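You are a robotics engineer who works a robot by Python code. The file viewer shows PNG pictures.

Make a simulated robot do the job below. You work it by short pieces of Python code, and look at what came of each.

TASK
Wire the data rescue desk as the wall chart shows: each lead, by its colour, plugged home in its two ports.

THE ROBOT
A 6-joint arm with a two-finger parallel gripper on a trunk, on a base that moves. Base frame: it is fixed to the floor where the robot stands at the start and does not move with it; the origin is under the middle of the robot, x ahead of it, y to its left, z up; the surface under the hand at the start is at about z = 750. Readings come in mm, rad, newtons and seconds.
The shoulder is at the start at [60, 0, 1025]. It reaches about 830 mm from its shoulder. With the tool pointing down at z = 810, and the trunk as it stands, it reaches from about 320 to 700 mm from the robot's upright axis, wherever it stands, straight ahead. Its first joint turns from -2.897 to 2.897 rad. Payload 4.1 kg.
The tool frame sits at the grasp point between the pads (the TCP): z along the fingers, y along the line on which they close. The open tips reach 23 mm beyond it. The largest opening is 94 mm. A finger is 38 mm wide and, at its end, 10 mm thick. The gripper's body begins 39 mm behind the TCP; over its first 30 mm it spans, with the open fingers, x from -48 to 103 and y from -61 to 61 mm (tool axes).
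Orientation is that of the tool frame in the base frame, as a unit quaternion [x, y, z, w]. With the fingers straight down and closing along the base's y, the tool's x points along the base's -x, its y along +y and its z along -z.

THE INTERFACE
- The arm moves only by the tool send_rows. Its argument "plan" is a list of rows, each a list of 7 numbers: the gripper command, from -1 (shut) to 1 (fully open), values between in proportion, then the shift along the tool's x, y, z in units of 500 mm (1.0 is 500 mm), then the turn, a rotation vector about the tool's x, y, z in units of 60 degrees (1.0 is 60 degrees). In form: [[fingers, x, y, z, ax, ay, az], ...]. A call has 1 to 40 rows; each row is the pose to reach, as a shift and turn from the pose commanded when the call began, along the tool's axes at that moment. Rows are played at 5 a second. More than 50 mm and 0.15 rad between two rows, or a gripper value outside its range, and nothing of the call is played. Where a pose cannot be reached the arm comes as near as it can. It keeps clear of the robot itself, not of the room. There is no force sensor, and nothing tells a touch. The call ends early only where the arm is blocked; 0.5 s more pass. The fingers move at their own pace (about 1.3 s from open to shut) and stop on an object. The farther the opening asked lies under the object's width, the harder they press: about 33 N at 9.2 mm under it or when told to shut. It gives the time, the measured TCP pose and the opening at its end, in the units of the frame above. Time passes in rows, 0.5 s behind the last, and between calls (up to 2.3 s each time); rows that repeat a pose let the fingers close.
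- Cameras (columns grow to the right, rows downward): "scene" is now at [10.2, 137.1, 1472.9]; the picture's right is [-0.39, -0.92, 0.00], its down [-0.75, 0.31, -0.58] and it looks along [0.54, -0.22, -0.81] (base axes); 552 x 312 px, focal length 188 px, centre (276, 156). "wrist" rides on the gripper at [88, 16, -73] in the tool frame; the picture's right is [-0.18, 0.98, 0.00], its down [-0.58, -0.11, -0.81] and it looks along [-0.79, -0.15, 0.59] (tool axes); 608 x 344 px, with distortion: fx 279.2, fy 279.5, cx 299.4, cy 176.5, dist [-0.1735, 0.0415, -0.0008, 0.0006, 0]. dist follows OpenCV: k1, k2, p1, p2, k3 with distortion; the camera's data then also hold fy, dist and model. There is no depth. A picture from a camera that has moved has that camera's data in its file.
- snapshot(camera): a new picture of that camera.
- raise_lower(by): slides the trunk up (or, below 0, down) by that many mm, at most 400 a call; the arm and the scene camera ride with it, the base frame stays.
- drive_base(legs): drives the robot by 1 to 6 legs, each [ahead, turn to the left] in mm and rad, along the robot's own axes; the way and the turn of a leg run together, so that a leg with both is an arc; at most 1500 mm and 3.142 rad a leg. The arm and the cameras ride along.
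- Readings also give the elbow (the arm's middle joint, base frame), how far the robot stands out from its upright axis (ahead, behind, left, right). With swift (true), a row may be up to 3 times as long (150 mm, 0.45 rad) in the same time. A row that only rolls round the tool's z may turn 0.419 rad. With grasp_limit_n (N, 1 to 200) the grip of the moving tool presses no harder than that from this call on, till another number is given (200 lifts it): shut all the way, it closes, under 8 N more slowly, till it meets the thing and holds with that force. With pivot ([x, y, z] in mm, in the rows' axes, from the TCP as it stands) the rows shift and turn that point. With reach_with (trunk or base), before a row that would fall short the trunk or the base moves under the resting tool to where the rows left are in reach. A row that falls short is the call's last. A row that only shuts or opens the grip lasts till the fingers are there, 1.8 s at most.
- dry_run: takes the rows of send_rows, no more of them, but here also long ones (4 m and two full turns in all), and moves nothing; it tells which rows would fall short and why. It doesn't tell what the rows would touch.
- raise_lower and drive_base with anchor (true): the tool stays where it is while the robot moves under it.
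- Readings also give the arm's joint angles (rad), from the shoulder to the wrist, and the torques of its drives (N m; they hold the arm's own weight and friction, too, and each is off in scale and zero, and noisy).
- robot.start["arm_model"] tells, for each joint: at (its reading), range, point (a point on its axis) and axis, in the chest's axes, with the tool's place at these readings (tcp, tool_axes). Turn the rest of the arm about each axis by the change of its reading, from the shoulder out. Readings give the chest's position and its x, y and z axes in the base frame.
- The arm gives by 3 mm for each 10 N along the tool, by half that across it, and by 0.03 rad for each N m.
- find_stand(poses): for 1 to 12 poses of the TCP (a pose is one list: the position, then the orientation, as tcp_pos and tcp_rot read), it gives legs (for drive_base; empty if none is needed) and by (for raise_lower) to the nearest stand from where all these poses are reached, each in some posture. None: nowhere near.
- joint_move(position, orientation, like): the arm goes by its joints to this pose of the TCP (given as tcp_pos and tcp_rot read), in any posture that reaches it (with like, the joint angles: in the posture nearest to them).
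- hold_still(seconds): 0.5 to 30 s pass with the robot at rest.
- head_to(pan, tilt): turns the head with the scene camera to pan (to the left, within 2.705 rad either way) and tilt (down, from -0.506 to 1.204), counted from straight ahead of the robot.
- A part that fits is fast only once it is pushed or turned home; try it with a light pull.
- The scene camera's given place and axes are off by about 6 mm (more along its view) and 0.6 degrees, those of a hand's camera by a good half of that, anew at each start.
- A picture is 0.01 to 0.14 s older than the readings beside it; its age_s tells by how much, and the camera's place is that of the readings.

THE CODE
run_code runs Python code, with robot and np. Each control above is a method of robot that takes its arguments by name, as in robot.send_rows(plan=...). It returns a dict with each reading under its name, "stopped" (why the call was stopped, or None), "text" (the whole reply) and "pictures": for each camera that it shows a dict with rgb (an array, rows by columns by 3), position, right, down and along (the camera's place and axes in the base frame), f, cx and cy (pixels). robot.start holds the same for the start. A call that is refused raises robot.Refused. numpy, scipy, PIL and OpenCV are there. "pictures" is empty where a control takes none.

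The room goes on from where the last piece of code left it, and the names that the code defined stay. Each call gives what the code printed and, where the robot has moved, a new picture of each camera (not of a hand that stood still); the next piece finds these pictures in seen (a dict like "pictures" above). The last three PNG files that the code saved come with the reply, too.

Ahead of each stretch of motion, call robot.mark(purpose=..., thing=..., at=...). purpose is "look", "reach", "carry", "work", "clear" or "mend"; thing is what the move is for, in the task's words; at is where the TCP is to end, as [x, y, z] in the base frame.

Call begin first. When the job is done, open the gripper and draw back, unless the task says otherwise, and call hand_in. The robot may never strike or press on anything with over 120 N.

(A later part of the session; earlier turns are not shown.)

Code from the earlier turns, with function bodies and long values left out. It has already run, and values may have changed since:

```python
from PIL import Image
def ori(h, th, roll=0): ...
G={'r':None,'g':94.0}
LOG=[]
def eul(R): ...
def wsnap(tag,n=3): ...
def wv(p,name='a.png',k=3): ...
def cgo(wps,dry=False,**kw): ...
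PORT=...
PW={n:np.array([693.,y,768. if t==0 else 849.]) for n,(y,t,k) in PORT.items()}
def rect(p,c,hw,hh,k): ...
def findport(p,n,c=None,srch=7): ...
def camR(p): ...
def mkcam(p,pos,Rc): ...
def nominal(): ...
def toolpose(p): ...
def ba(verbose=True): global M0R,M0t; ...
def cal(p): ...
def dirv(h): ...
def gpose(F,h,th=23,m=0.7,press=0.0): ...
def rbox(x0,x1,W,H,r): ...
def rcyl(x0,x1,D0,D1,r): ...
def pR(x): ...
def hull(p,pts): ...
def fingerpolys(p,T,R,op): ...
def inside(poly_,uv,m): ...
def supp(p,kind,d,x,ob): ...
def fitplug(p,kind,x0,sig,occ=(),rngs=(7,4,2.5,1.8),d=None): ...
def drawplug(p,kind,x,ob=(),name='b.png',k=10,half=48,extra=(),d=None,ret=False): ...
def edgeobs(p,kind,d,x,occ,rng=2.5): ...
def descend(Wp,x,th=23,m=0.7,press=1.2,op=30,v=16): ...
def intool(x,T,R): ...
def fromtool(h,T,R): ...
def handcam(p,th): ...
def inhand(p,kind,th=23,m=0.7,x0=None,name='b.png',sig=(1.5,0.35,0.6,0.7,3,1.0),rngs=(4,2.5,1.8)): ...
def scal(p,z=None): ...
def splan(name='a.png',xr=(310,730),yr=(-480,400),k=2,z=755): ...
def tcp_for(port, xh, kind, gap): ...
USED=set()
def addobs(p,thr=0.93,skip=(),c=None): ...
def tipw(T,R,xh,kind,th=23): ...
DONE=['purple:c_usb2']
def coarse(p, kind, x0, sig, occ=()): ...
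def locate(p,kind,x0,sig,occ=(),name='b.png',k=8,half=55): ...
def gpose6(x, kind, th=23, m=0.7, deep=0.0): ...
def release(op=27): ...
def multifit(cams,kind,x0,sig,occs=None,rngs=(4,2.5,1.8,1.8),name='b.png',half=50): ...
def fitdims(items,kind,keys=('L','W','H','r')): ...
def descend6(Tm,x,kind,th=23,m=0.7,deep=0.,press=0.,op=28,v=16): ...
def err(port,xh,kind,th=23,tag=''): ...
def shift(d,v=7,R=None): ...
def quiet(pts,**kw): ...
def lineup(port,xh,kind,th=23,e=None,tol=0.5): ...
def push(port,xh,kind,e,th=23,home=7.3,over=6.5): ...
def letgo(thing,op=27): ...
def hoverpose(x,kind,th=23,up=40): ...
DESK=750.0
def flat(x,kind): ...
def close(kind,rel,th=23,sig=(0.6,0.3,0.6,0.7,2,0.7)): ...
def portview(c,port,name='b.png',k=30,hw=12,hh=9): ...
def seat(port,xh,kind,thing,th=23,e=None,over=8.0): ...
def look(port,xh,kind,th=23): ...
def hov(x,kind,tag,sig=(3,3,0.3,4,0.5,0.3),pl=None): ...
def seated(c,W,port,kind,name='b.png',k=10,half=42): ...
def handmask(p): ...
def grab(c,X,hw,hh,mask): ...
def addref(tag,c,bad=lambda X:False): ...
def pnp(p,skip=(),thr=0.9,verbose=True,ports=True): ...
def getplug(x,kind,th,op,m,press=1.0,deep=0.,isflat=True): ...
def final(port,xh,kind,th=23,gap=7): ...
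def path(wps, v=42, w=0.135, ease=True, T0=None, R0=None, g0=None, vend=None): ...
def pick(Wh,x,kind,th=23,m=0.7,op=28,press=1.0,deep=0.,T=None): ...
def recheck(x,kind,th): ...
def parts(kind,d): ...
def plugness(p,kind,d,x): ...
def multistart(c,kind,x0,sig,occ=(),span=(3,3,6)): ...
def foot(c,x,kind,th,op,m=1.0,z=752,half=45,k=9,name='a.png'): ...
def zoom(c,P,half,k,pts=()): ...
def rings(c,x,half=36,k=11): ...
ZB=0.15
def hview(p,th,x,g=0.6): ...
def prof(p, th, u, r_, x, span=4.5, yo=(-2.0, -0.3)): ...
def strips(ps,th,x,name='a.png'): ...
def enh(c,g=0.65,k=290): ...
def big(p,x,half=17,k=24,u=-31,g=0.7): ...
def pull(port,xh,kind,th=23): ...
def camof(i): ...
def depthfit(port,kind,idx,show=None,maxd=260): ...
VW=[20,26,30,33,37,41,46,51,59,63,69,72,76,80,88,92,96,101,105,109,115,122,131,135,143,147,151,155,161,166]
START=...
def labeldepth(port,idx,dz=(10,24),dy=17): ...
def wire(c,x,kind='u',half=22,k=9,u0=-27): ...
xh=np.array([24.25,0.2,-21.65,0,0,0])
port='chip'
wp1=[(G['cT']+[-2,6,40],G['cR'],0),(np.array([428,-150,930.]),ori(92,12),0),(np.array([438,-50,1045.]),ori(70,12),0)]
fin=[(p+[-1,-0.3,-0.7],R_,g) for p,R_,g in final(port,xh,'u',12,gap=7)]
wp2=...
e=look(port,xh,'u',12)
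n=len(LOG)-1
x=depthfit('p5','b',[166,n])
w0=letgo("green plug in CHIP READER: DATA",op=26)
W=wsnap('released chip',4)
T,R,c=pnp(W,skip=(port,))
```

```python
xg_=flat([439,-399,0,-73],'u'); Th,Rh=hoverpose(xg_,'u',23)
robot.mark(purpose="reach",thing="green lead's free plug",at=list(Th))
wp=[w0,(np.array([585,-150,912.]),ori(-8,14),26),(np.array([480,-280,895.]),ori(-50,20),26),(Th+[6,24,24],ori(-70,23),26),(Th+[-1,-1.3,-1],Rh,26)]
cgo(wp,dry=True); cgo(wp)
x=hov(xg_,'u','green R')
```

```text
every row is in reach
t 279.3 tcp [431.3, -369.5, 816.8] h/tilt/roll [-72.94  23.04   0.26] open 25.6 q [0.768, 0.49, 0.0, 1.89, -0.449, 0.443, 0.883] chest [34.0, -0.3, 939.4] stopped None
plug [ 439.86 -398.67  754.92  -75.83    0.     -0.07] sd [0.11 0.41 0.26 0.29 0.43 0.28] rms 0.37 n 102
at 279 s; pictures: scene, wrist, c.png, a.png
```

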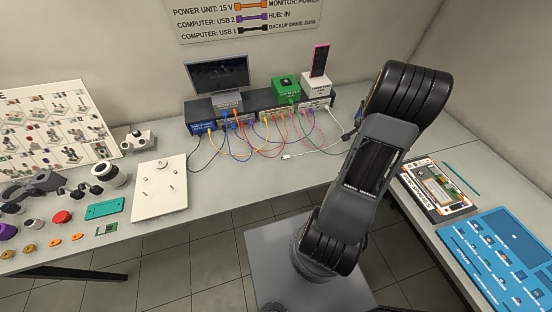

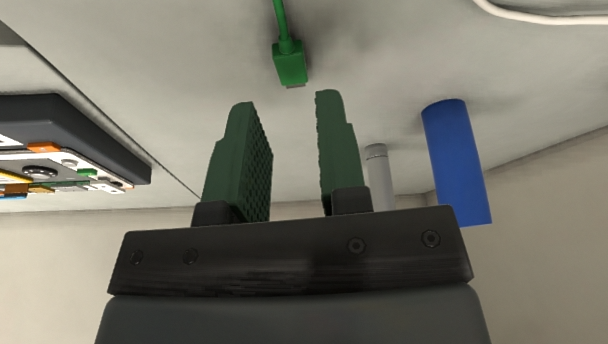

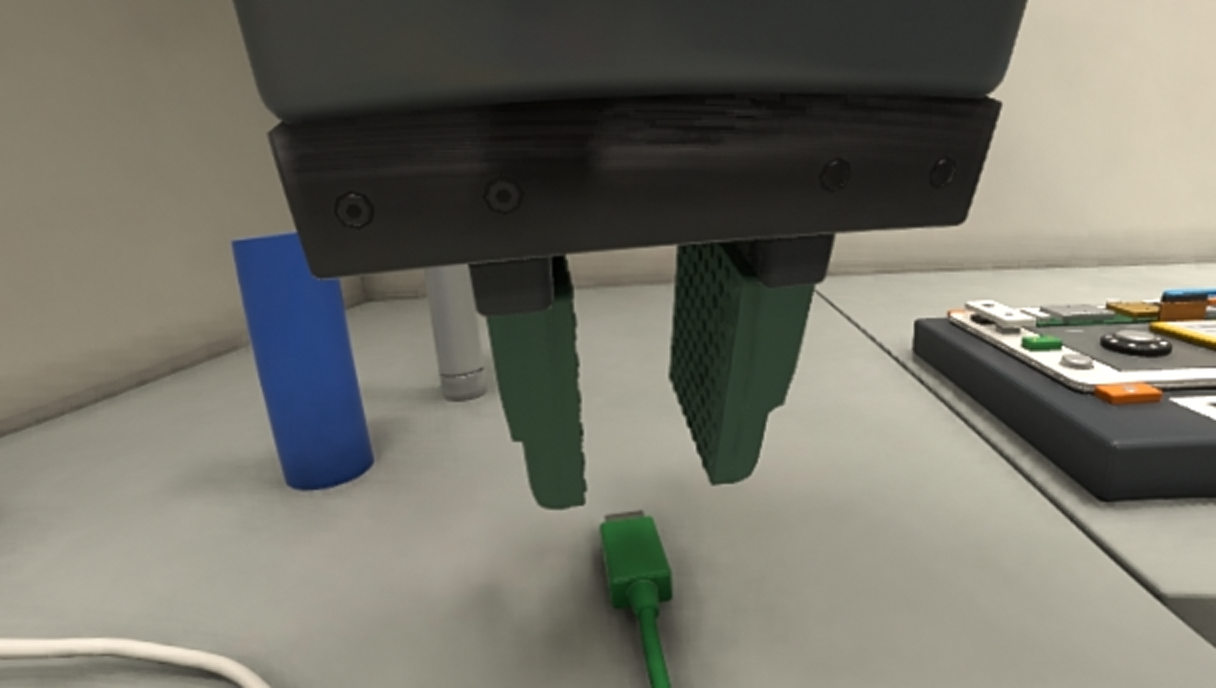

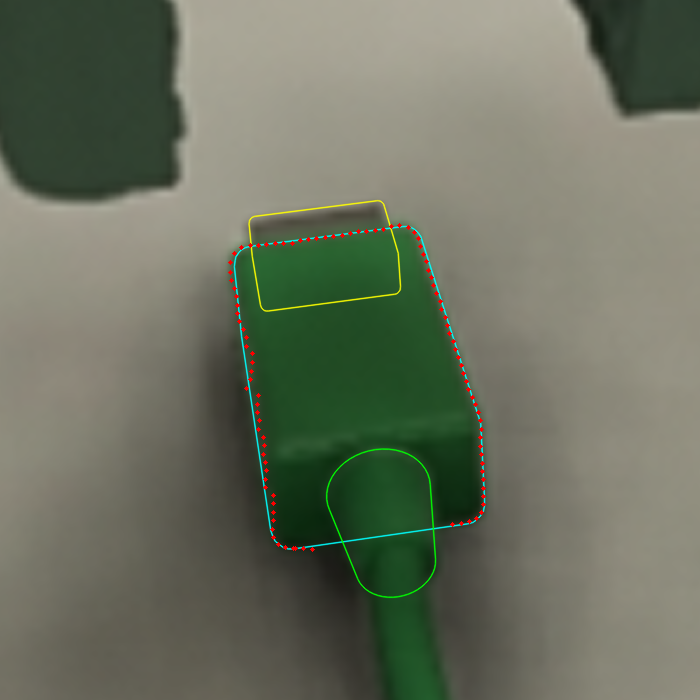

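```python
xh=getplug(x,'u',23,26,1.9); print(G['T'],G['T']-G['cT'],eul(G['R']))
```

```text
down: T [ 432.71 -371.14  778.35] target [ 432.91 -371.16  778.6 ] plug [ 439.11 -399.14  754.66  -76.05    0.36    0.01] rel [ 28.73  -0.86 -23.67] rms 0.66 open 25.6
opening 14.6
in hand [ 28.68   0.34 -23.52  -0.46   0.38  -0.09] (expected [ 28.56   0.1  -23.61] ) sd [0.37 0.18 0.18 0.41 0.45 0.47] rms 0.23 n 39
[ 432.3 -370.8  778.6] [0.82 2.01 0.49] [-75.66  22.94  -0.01]
at 281 s; pictures: scene, wrist, b.png
```

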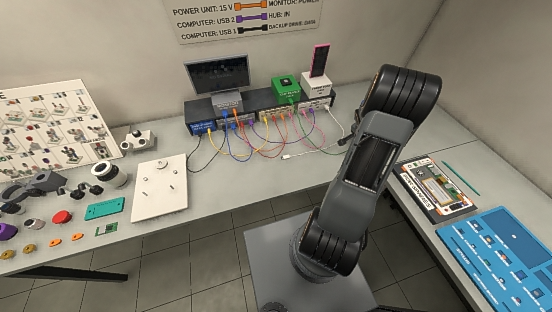

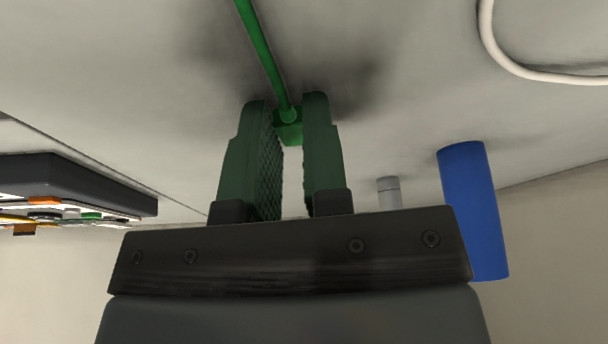

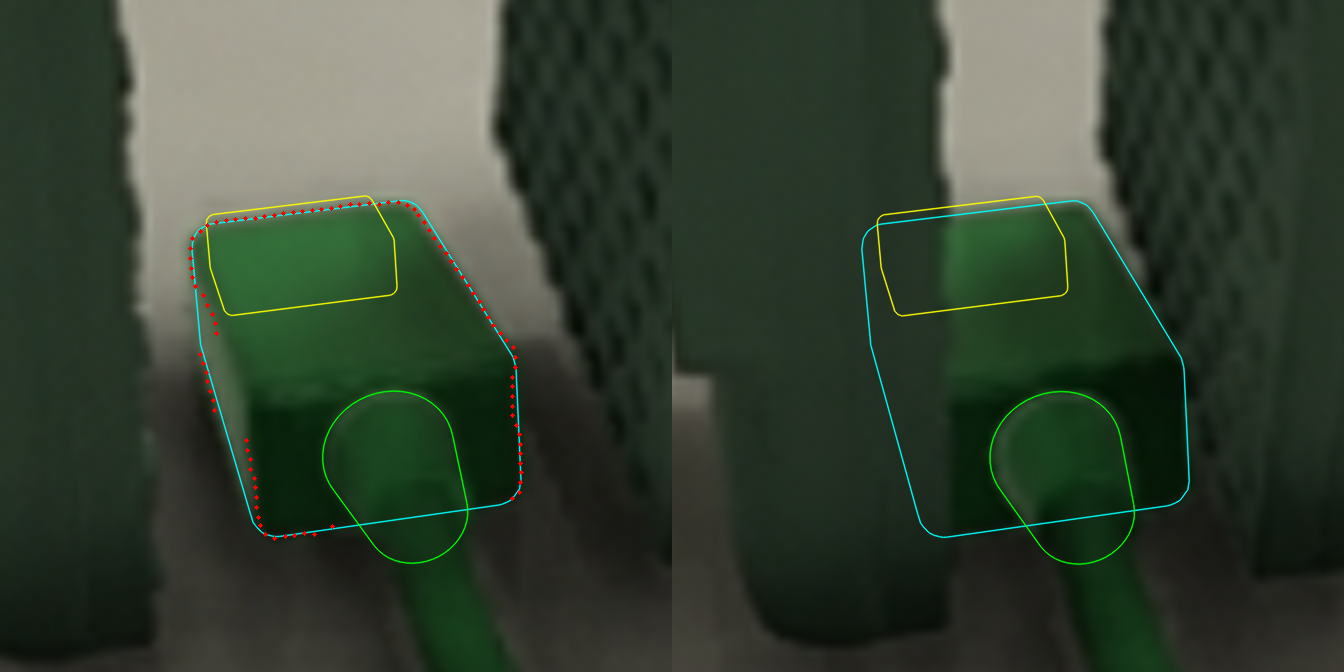

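```python
xh=np.array([28.65,0.25,-23.58,0,0,0]); port='h_out1'
robot.mark(purpose="carry",thing="green plug to HUB: OUT 1",at=list(tcp_for(port,xh,'u',7)))
fin=[(p+[-1,-0.3,-0.7],R_,g) for p,R_,g in final(port,xh,'u',23,gap=7)]
wp=[(G['cT']+[2,3,40],G['cR'],0),(np.array([458,-335,862.]),ori(-52,23),0),(np.array([525,-290,862.]),ori(-16,23),0),(np.array([575,-279,830.]),ori(-2,23),0),(np.array([604,-277.5,804.]),ori(0,23),0)]+fin
cgo(wp,dry=True); cgo(wp)
e=look(port,xh,'u',23)
```

```text
every row is in reach
t 284.6 tcp [645.3, -273.7, 795.4] h/tilt/roll [ 0.11 22.84 -0.02] open 14.6 q [0.518, 0.845, 0.0, 1.333, 0.33, 0.639, -0.754] chest [34.5, -0.2, 940.5] stopped None
standoff tip-port [-5.77  1.7  -0.24] ang [ 0.07 -0.1   0.01] T-cmd [2.28 3.25 0.52] tau [-0.14, -29.73, -0.23, -4.47, 0.27, -0.54, 0.0]
pnp [] +5 labels corr [ 0.06 -0.05  0.43  0.27 -0.13  0.2 ] rms 0.14 T [ 645.76 -274.56  795.  ] eul [ 0.07 22.9   0.01]
in hand [ 28.82   0.48 -23.38   0.19   0.91  -0.02] (expected [ 28.65   0.25 -23.58] ) sd [0.37 0.15 0.2  0.35 0.6  0.48] rms 0.39 n 38
at 285 s; pictures: scene, wrist, b.png
```

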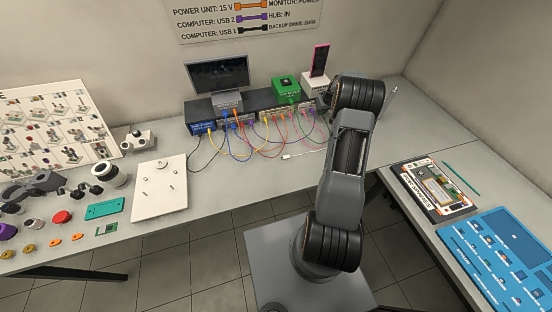

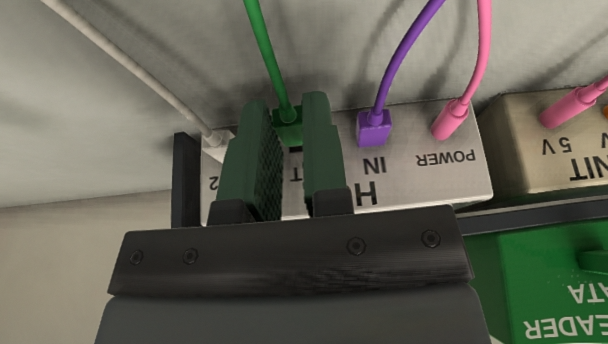

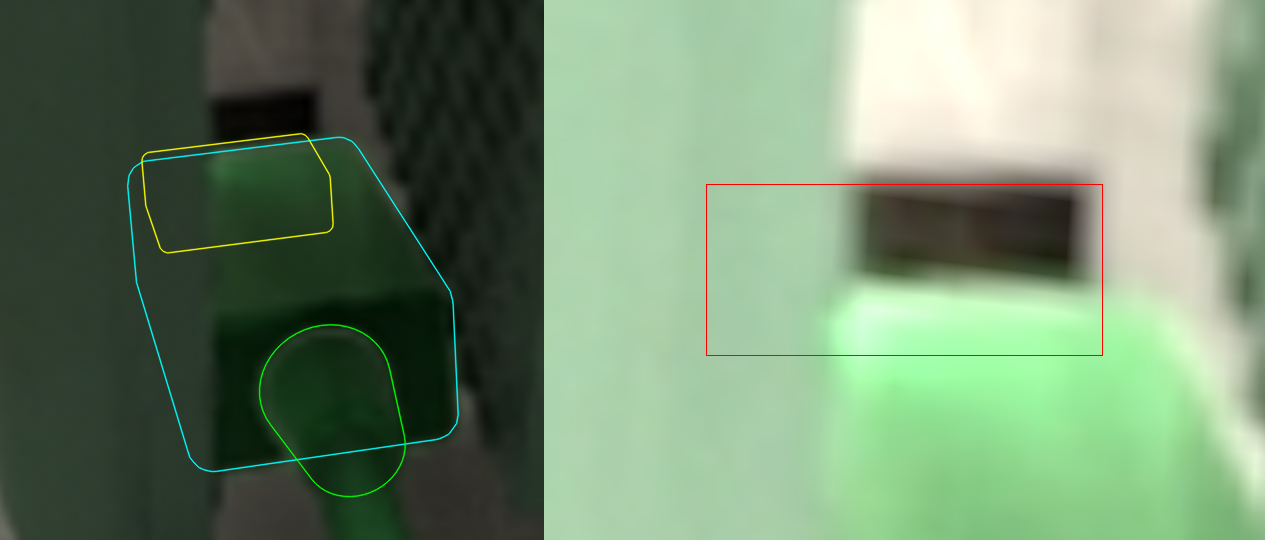

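```python
xh=np.array([28.7,0.28,-23.55,0,0,0]); e=e+[0.05,0.03,0.03]
ok=seat(port,xh,'u',"green plug in HUB: OUT 1",th=23,e=e)
print(G['Tp'],eul(G['Rp']),G['nob'])
seated(G['c'],G['W'],port,'u')
```

```text
lined tip-port [-1.84 -0.6   0.9 ] ang [ 0.13 -0.07 -0.  ] T-cmd [2.93 2.62 1.25] tau [-0.19, -29.15, -0.47, -4.66, 0.26, -0.54, -0.01]
lined tip-port [-0.97 -0.87 -0.12] ang [ 0.09 -0.12 -0.03] T-cmd [3.17 1.79 1.02] tau [-0.14, -29.02, -0.26, -4.87, 0.27, -0.52, -0.02]
lined tip-port [-2.02  0.52  0.97] ang [ 0.01 -0.13 -0.04] T-cmd [2.13 2.36 1.84] tau [-0.2, -29.08, -0.4, -4.64, 0.12, -0.42, 0.03]
NOT LINED UP
[ 649.47 -275.71  796.21] [ 0.01 22.87 -0.04] (0, 5)
h_out1 front-port [-3.89  0.02 -0.44] ang [1.33 4.71 0.62] sd [0.92 0.19 0.25 0.63 2.21 1.36] rms 0.86 n 32
at 286 s; pictures: scene, wrist, b.png
```

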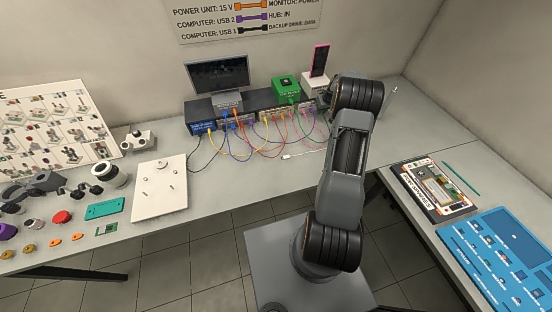

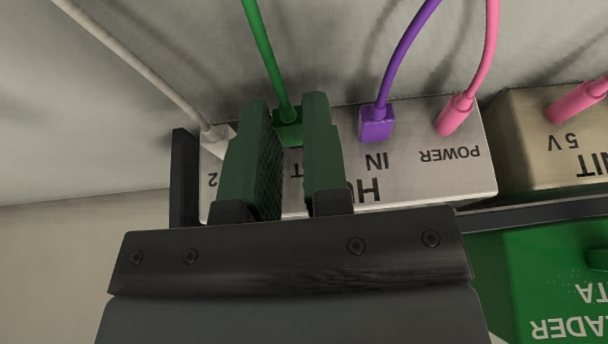

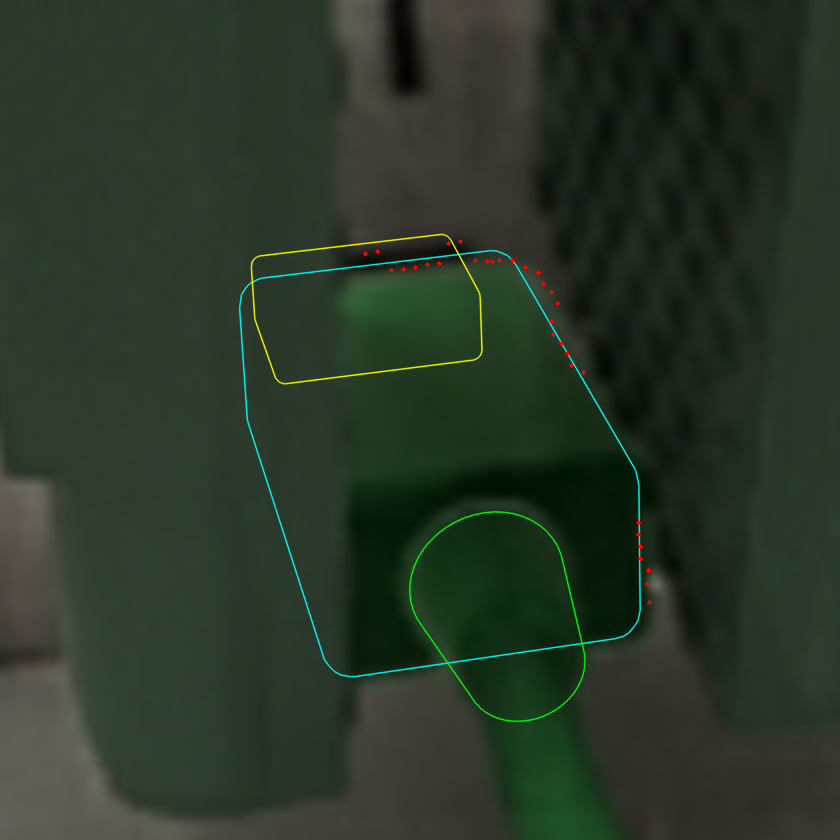

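```python
e=err(port,xh,'u',23,'check'); Image.fromarray(portview(G['c'],port,None)).save('a.png')
c0=G['cT'].copy(); lat=np.array([0,-e[1],ZB-e[2]])*0.75
quiet(path([(c0+lat+[max(-e[0]-0.5,0.5),0,0],G['cR'],0),(c0+lat+[-e[0]+5.5,0,0],G['cR'],0)],T0=c0,R0=G['cR'],v=3,ease=False))
e=err(port,xh,'u',23,'entered'); x2=inhand(G['W'],'u',23,x0=xh,sig=(0.4,0.2,0.6,0.5,2,0.5),name='b.png')
```

```text
check tip-port [-2.02  0.52  0.97] ang [ 0.01 -0.13 -0.04] T-cmd [2.13 2.36 1.85] tau [-0.2, -29.08, -0.4, -4.64, 0.12, -0.42, 0.03]
entered tip-port [1.67 0.32 0.52] ang [ 0.22 -0.53  0.12] T-cmd [-1.53  2.35  2.27] tau [-1.93, -29.15, -0.27, -6.22, 0.57, -1.82, 0.04]
in hand [ 28.76   0.32 -23.26  -0.1    1.12  -0.02] (expected [ 28.7    0.28 -23.55] ) sd [0.37 0.15 0.21 0.37 0.59 0.48] rms 0.68 n 40
at 287 s; pictures: scene, wrist, a.png, b.png
```

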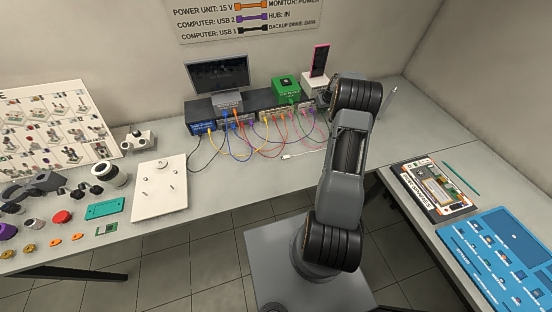

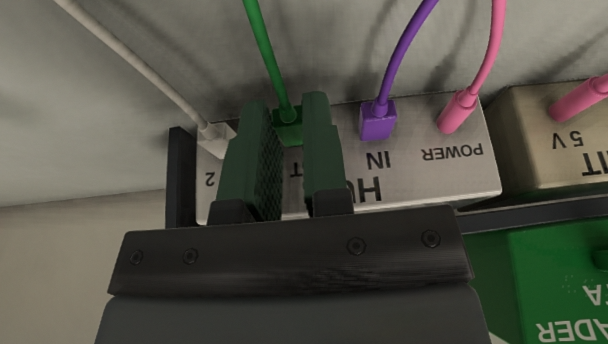

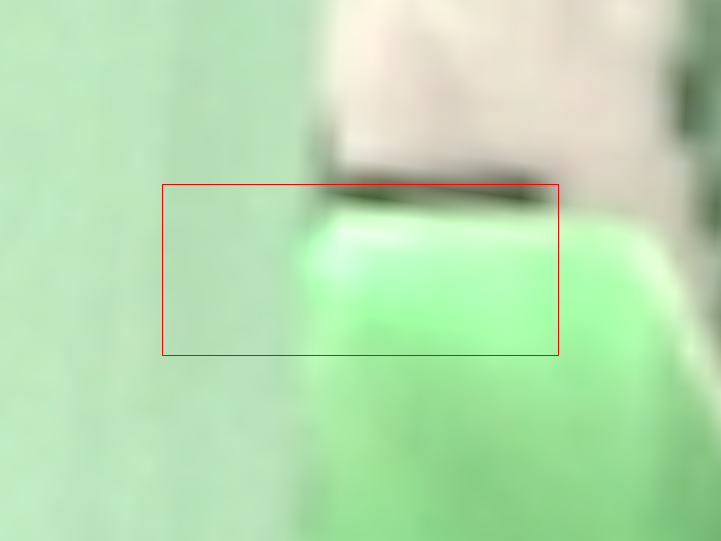

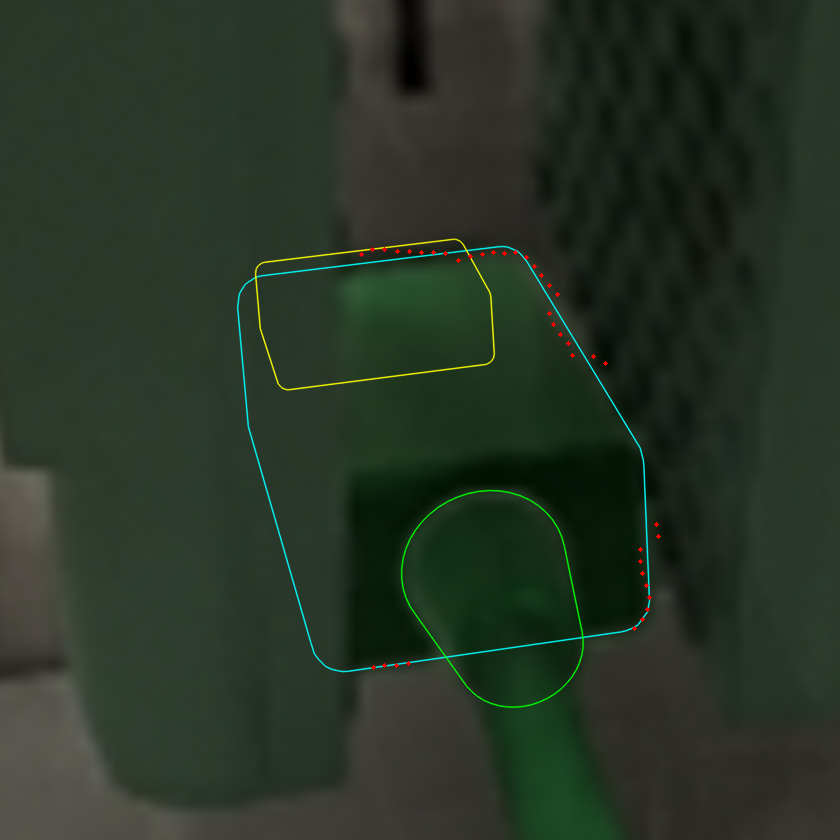

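```python
shift([8.3-e[0]+5.6,-0.2,-0.4],v=3); e=err(port,xh,'u',23,'pushed'); print(G['Tp'],eul(G['Rp']))
if e[0]>7.2:
    shift([-(G['cT'][0]-G['T'][0])-4.8,0,0.1],v=5); e2=err(port,xh,'u',23,'pulled')
    if e2[0]>e[0]-0.6:
        USED.add(port); DONE.append("green plug in HUB: OUT 1"); w0=letgo("green plug in HUB: OUT 1",op=25)
        W=wsnap('released h_out1',4); T,R,c=pnp(W,skip=(port,))
        Image.fromarray(np.hstack([wire(enh(c,0.6,330),np.r_[PW[q],0,0,0],half=36,k=9,u0=-16) for q in ('h_in','h_out1')])).save('b.png')
        S=splan('c.png',xr=(300,730),yr=(-480,160),k=2.2)
```

```text
pushed tip-port [8.41 0.26 0.28] ang [ 0.28 -1.15  0.45] T-cmd [-6.76  2.32  2.82] tau [-4.74, -29.77, -0.22, -8.53, 1.54, -5.18, 0.1]
[ 660.33 -276.34  796.17] [ 0.27 21.85  0.45]
pulled tip-port [8.62 0.33 0.23] ang [ 0.2   0.22 -0.02] T-cmd [4.57 2.64 1.79] tau [3.08, -28.55, -0.35, -4.59, -0.12, -0.27, -0.03]
pnp [] +4 labels corr [ 0.86 -0.17 -0.11 -0.62 -0.   -0.52] rms 0.17 T [ 656.61 -277.48  795.29] eul [ 0.06 23.25 -0.01]
at 290 s; pictures: scene, wrist, b.png, c.png
```

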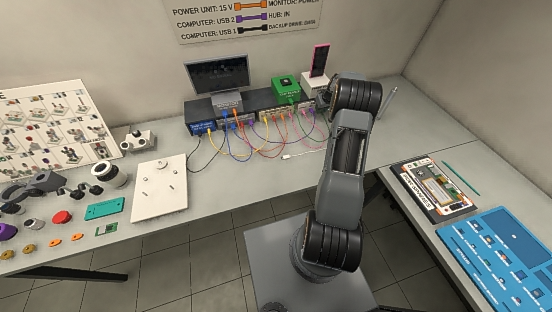

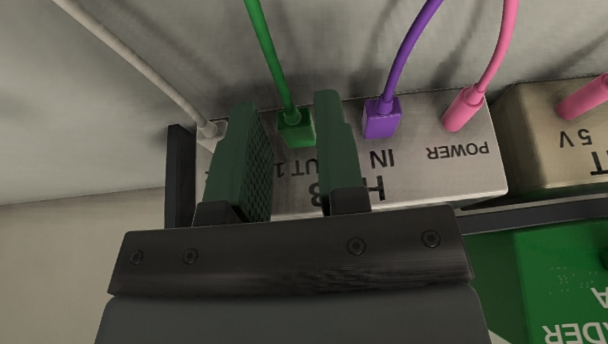

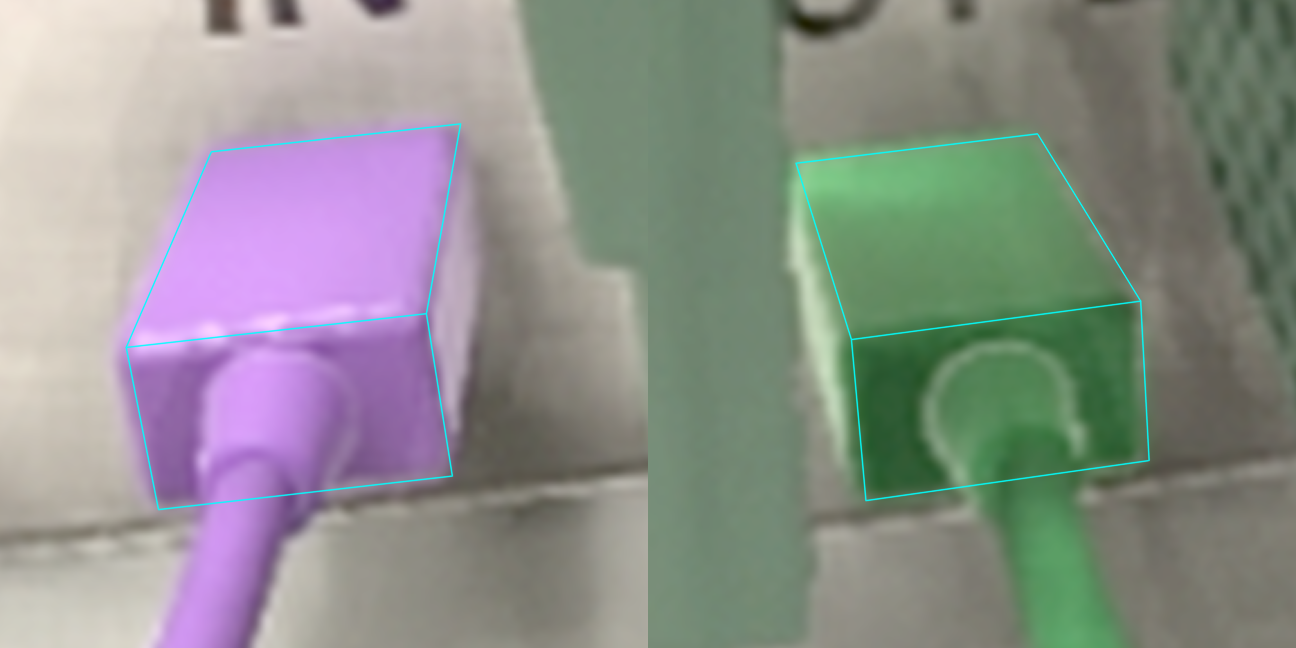

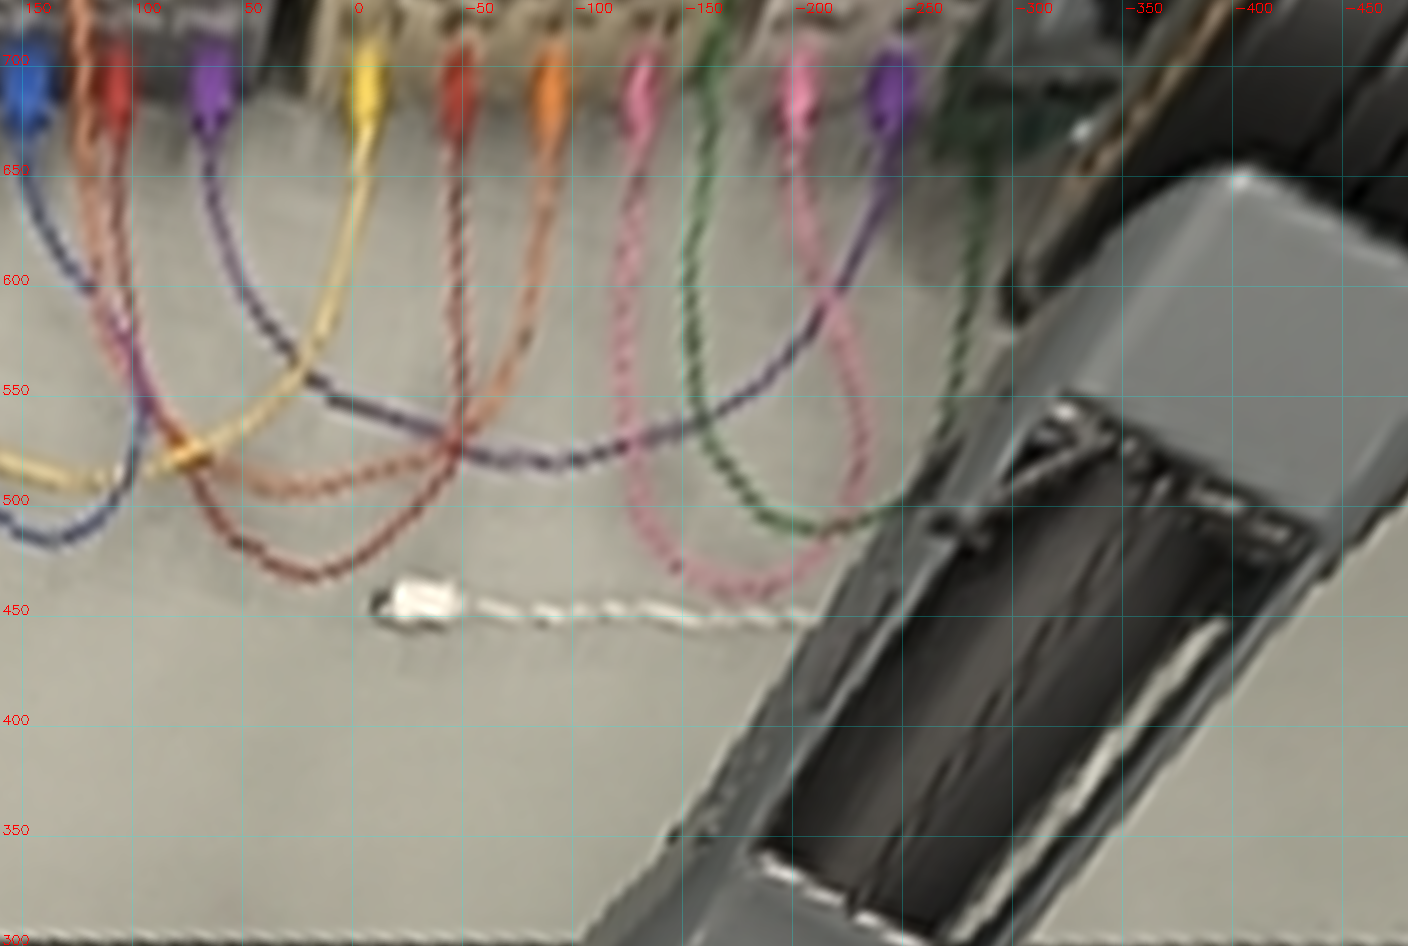

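```python
lines=[[(688.6,-220,896),(688.6,-324,896)],[(688.6,-220,896),(790,-220,896)],[(715,-230,896),(715,-314,896)],[(740,-230,896),(740,-314,896)],[(740,-236,896),(740,-236,1040)]]
Sx=G['S']; a=zoom(Sx,(730,-272,930),40,9,lines)
b=zoom(cal(LOG[0]),(730,-272,930),120,3,lines)[::-1,::-1]
Image.fromarray(np.hstack([a,b])).save('a.png')
```

```text
279 32 9
236 119 3
at 290 s; pictures: a.png
```

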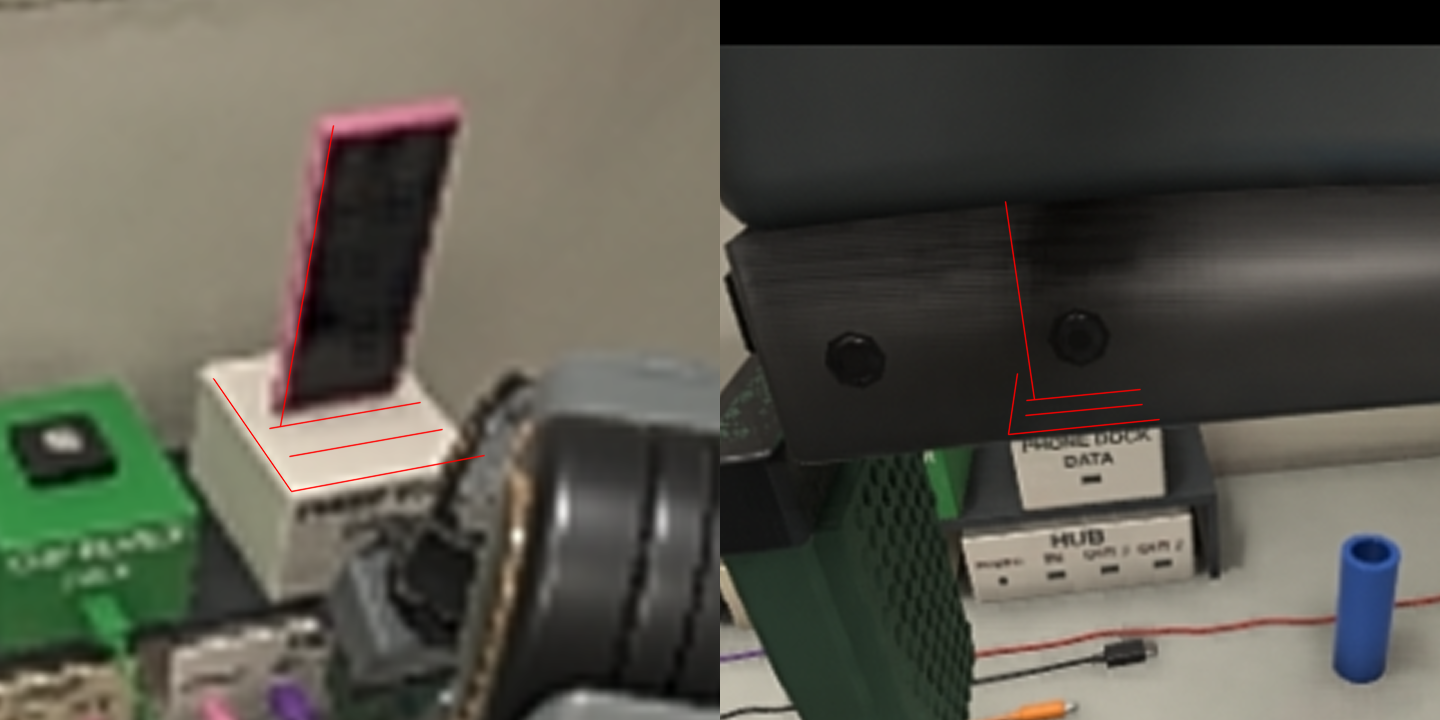

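```python
xw=flat([457,-18,0,88],'w'); Th,Rh=hoverpose(xw,'u',12)
robot.mark(purpose="reach",thing="white lead's free plug",at=list(Th))
wp=[w0,(np.array([580,-262,868.]),ori(8,21),25),(np.array([490,-150,890.]),ori(54,15),25),(Th+[6,-22,26],ori(84,12),25),(Th+[-1.5,-1.8,-1],Rh,25)]
cgo(wp,dry=True); cgo(wp)
W=wsnap('hover white L'); G['Wh']=W; wv(W,'c.png',2); c=cal(W); G['ch']=c; T,R=toolpose(W)
x,ob=multistart(c,'w',xw,(3,3,0.3,4,0.5,0.3),fingerpolys(c,T,R,W['open'])); drawplug(c,'w',x,ob,'a.png',k=8,half=42); foot(c,flat(x,'u'),'u',12,25,name='b.png',half=45,k=8)
```

```text
every row is in reach
t 293.3 tcp [457.1, -45.9, 816.6] h/tilt/roll [88.05 11.86  0.04] open 24.8 q [0.222, 0.305, 0.0, 2.15, 0.3, 0.747, -1.984] chest [34.3, 0.5, 939.9] stopped None
plug [454.23 -18.03 755.02  91.46   0.28  -0.05] sd [0.12 0.36 0.29 0.33 0.35 0.29] rms 0.48 n 91
at 293 s; pictures: scene, wrist, c.png, a.png, b.png
```

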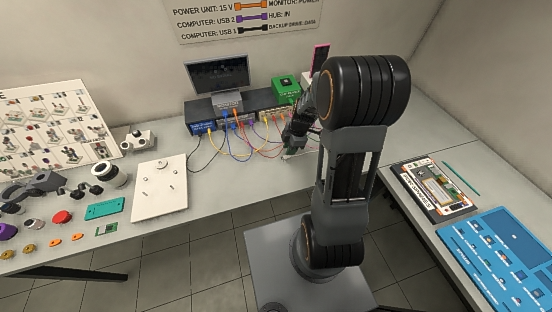

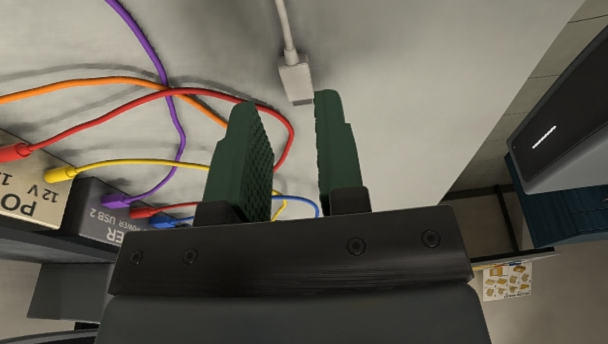

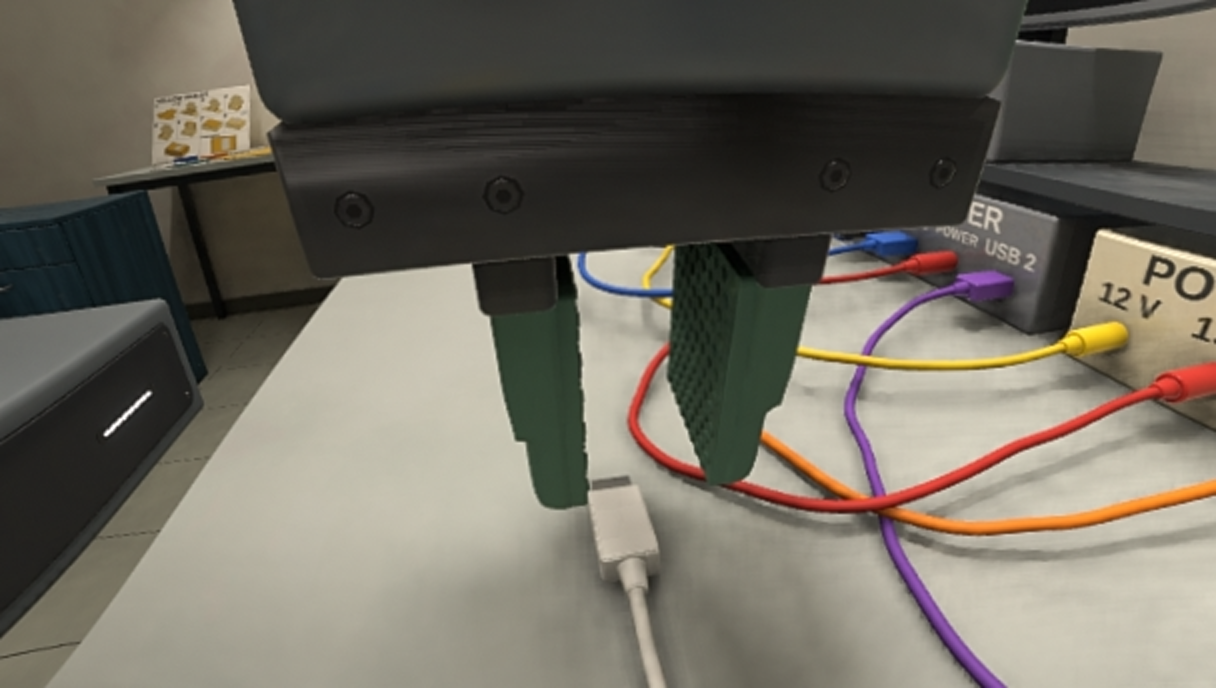

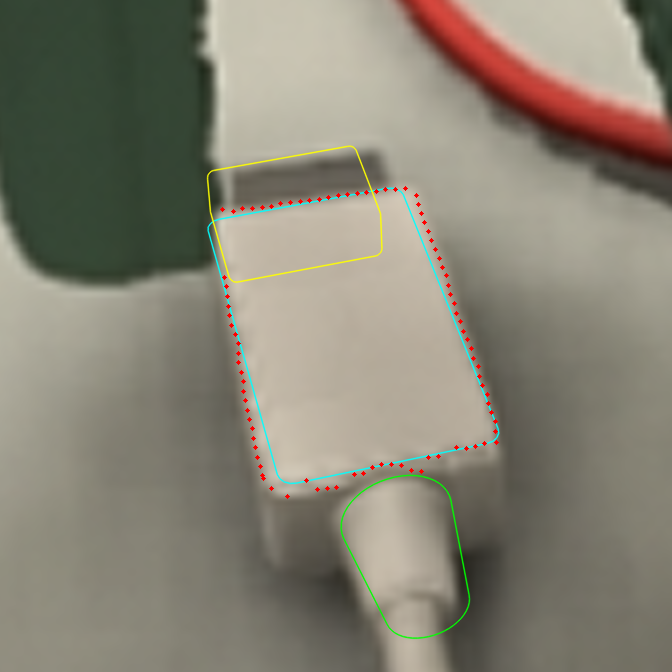

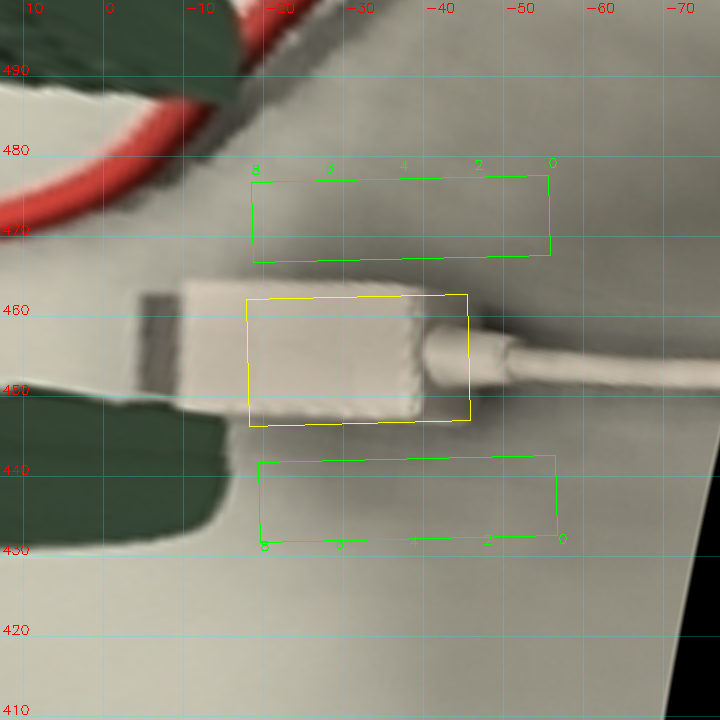

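```python
x=np.array([454.9,-18.4,DESK+4.95,89.3,0,0])
xh=getplug(x,'w',12,25,1.6); print(G['T'],G['T']-G['cT'],eul(G['R']))
if xh is not None:
    c,_=handcam(G['Wg'],12); Image.fromarray(wire(c,xh,'u',half=36,k=10,u0=-16)).save('a.png')
```

```text
down: T [454.07 -42.39 777.03] target [454.59 -43.36 776.45] plug [452.04 -17.63 755.42  97.23  -0.09  -0.24] rel [ 24.82   2.32 -21.51] rms 0.76 open 24.6
opening 15.1
in hand [ 24.93  -0.07 -21.14   0.51  -0.09  -0.05] (expected [ 24.89   0.1  -21.56] ) sd [0.36 0.23 0.23 0.53 0.38 0.48] rms 0.35 n 37
[453.  -43.1 776.5] [0.89 1.84 2.26] [89.35 11.94 -0.01]
at 295 s; pictures: scene, wrist, b.png, a.png
```

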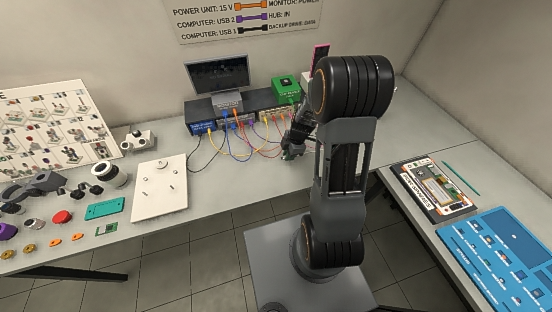

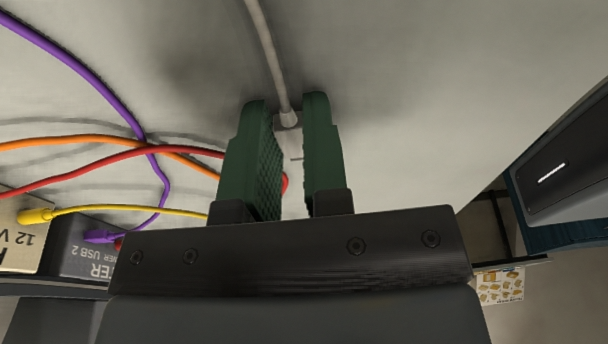

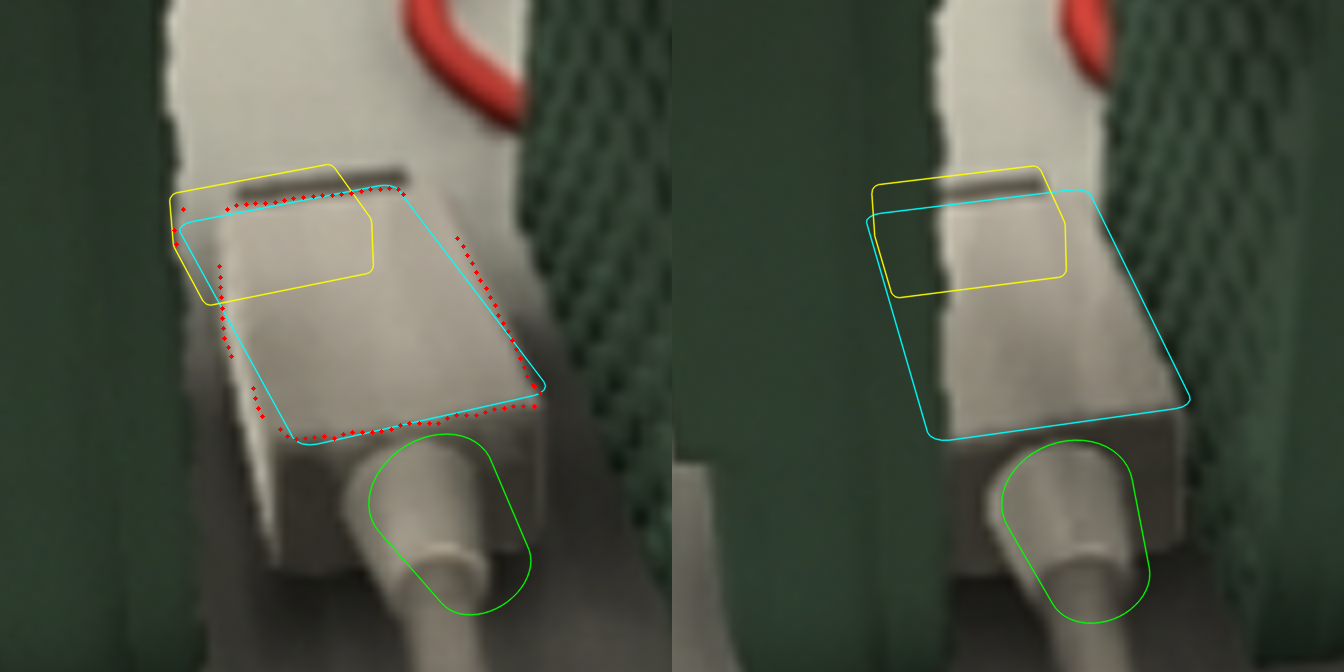

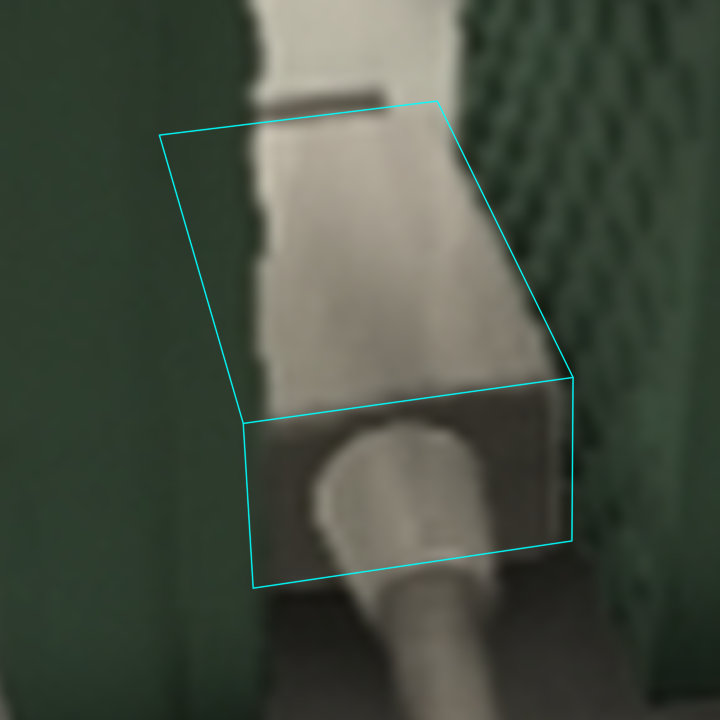

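```python
xh=np.array([25.4,0.25,-21.5,0,0,0]); port='dock'
robot.mark(purpose="carry",thing="white plug to PHONE DOCK: DATA",at=list(tcp_for(port,xh,'u',7)))
fin=[(p+[-1.5,-1.0,-0.9],R_,g) for p,R_,g in final(port,xh,'u',12,gap=7)]
wp=[(G['cT']+[-2,0,42],G['cR'],0),(np.array([448,-105,890.]),ori(66,12),0),(np.array([480,-205,930.]),ori(32,12),0),(np.array([550,-262,915.]),ori(7,12),0),(np.array([602,-274,884.]),ori(0,12),0)]+fin
cgo(wp,dry=True); cgo(wp)
e=err(port,xh,'u',12,'standoff'); pnp(G['W'],skip=(port,))
c,_=handcam(G['W'],12); Image.fromarray(np.hstack([wire(enh(c),xh,'u',half=34,k=8,u0=-16)[:540],portview(G['c'],port,None)[:540]])).save('b.png')
```

```text
every row is in reach
t 298.9 tcp [648.4, -271.1, 876.3] h/tilt/roll [ 0.15 12.17  0.33] open 15.0 q [0.485, 0.82, 0.0, 1.087, 0.117, 1.049, -0.536] chest [34.1, 0.4, 939.9] stopped None
standoff tip-port [-6.86  0.48  1.27] ang [0.06 0.2  0.16] T-cmd [1.57 2.69 2.05] tau [0.4, -29.69, -0.37, -4.73, 0.22, -0.38, -0.07]
pnp [] +18 labels corr [ 0.22 -0.24  0.1  -2.43  0.25 -1.6 ] rms 0.19 T [ 647.76 -271.33  876.37] eul [ 0.06 12.2   0.16]
at 299 s; pictures: scene, wrist, b.png
```

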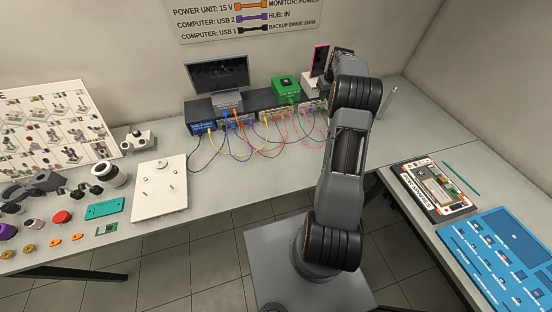

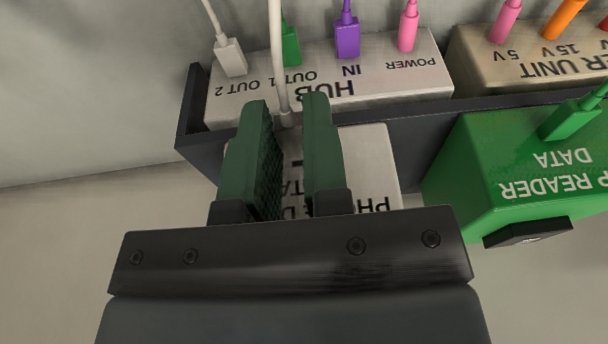

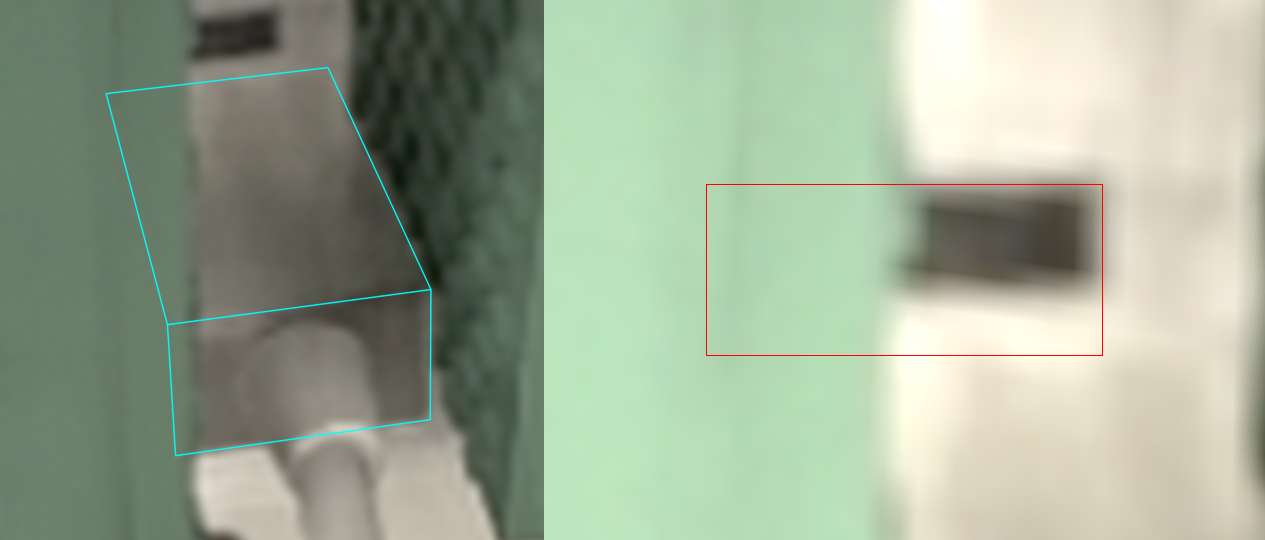

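```python
n=len(LOG)-1; c=camof(n)[0]; ir=[i for i,p in enumerate(LOG) if p['tag']=='released h_out1'][0]
Image.fromarray(np.hstack([wire(enh(c,0.7,290),np.r_[PW[q],0,0,0],half=33,k=6,u0=-15) for q in ('chip','h_in','h_out1','h_out2')])).save('a.png')
for q in ('h_in','h_out1','chip','p5','h_pow'): depthfit(q,PORT[q][2],[n,n-3,ir-1,ir-4,ir-5] if q in('p5','h_pow') else [n])
depthfit('p5','b',[166,171,n],show='c.png')
```

```text
h_in     front-port [0.16 0.32 0.04] yaw/pitch [0.3 0.5] dil -0.00 sd [0.4  0.14 0.3 ] views [191]
h_out1   front-port [-0.02 -0.26  0.05] yaw/pitch [ 1.8 -0.4] dil 0.29 sd [0.45 0.18 0.29] views [191]
chip     front-port [ 0.22 -0.11 -0.08] yaw/pitch [-0.6  0.2] dil -0.03 sd [0.41 0.28 0.21] views [191]
p5 no view
h_pow    front-port [0.09 0.15 0.07] yaw/pitch [-0.1  0.6] dil 0.10 sd [0.43 0.17 0.28] views [191]
p5       front-port [-0.23  0.16  0.26] yaw/pitch [0.4 3.3] dil 0.25 sd [0.32 0.1  0.18] views [166, 171]
at 299 s; pictures: a.png, c.png
```

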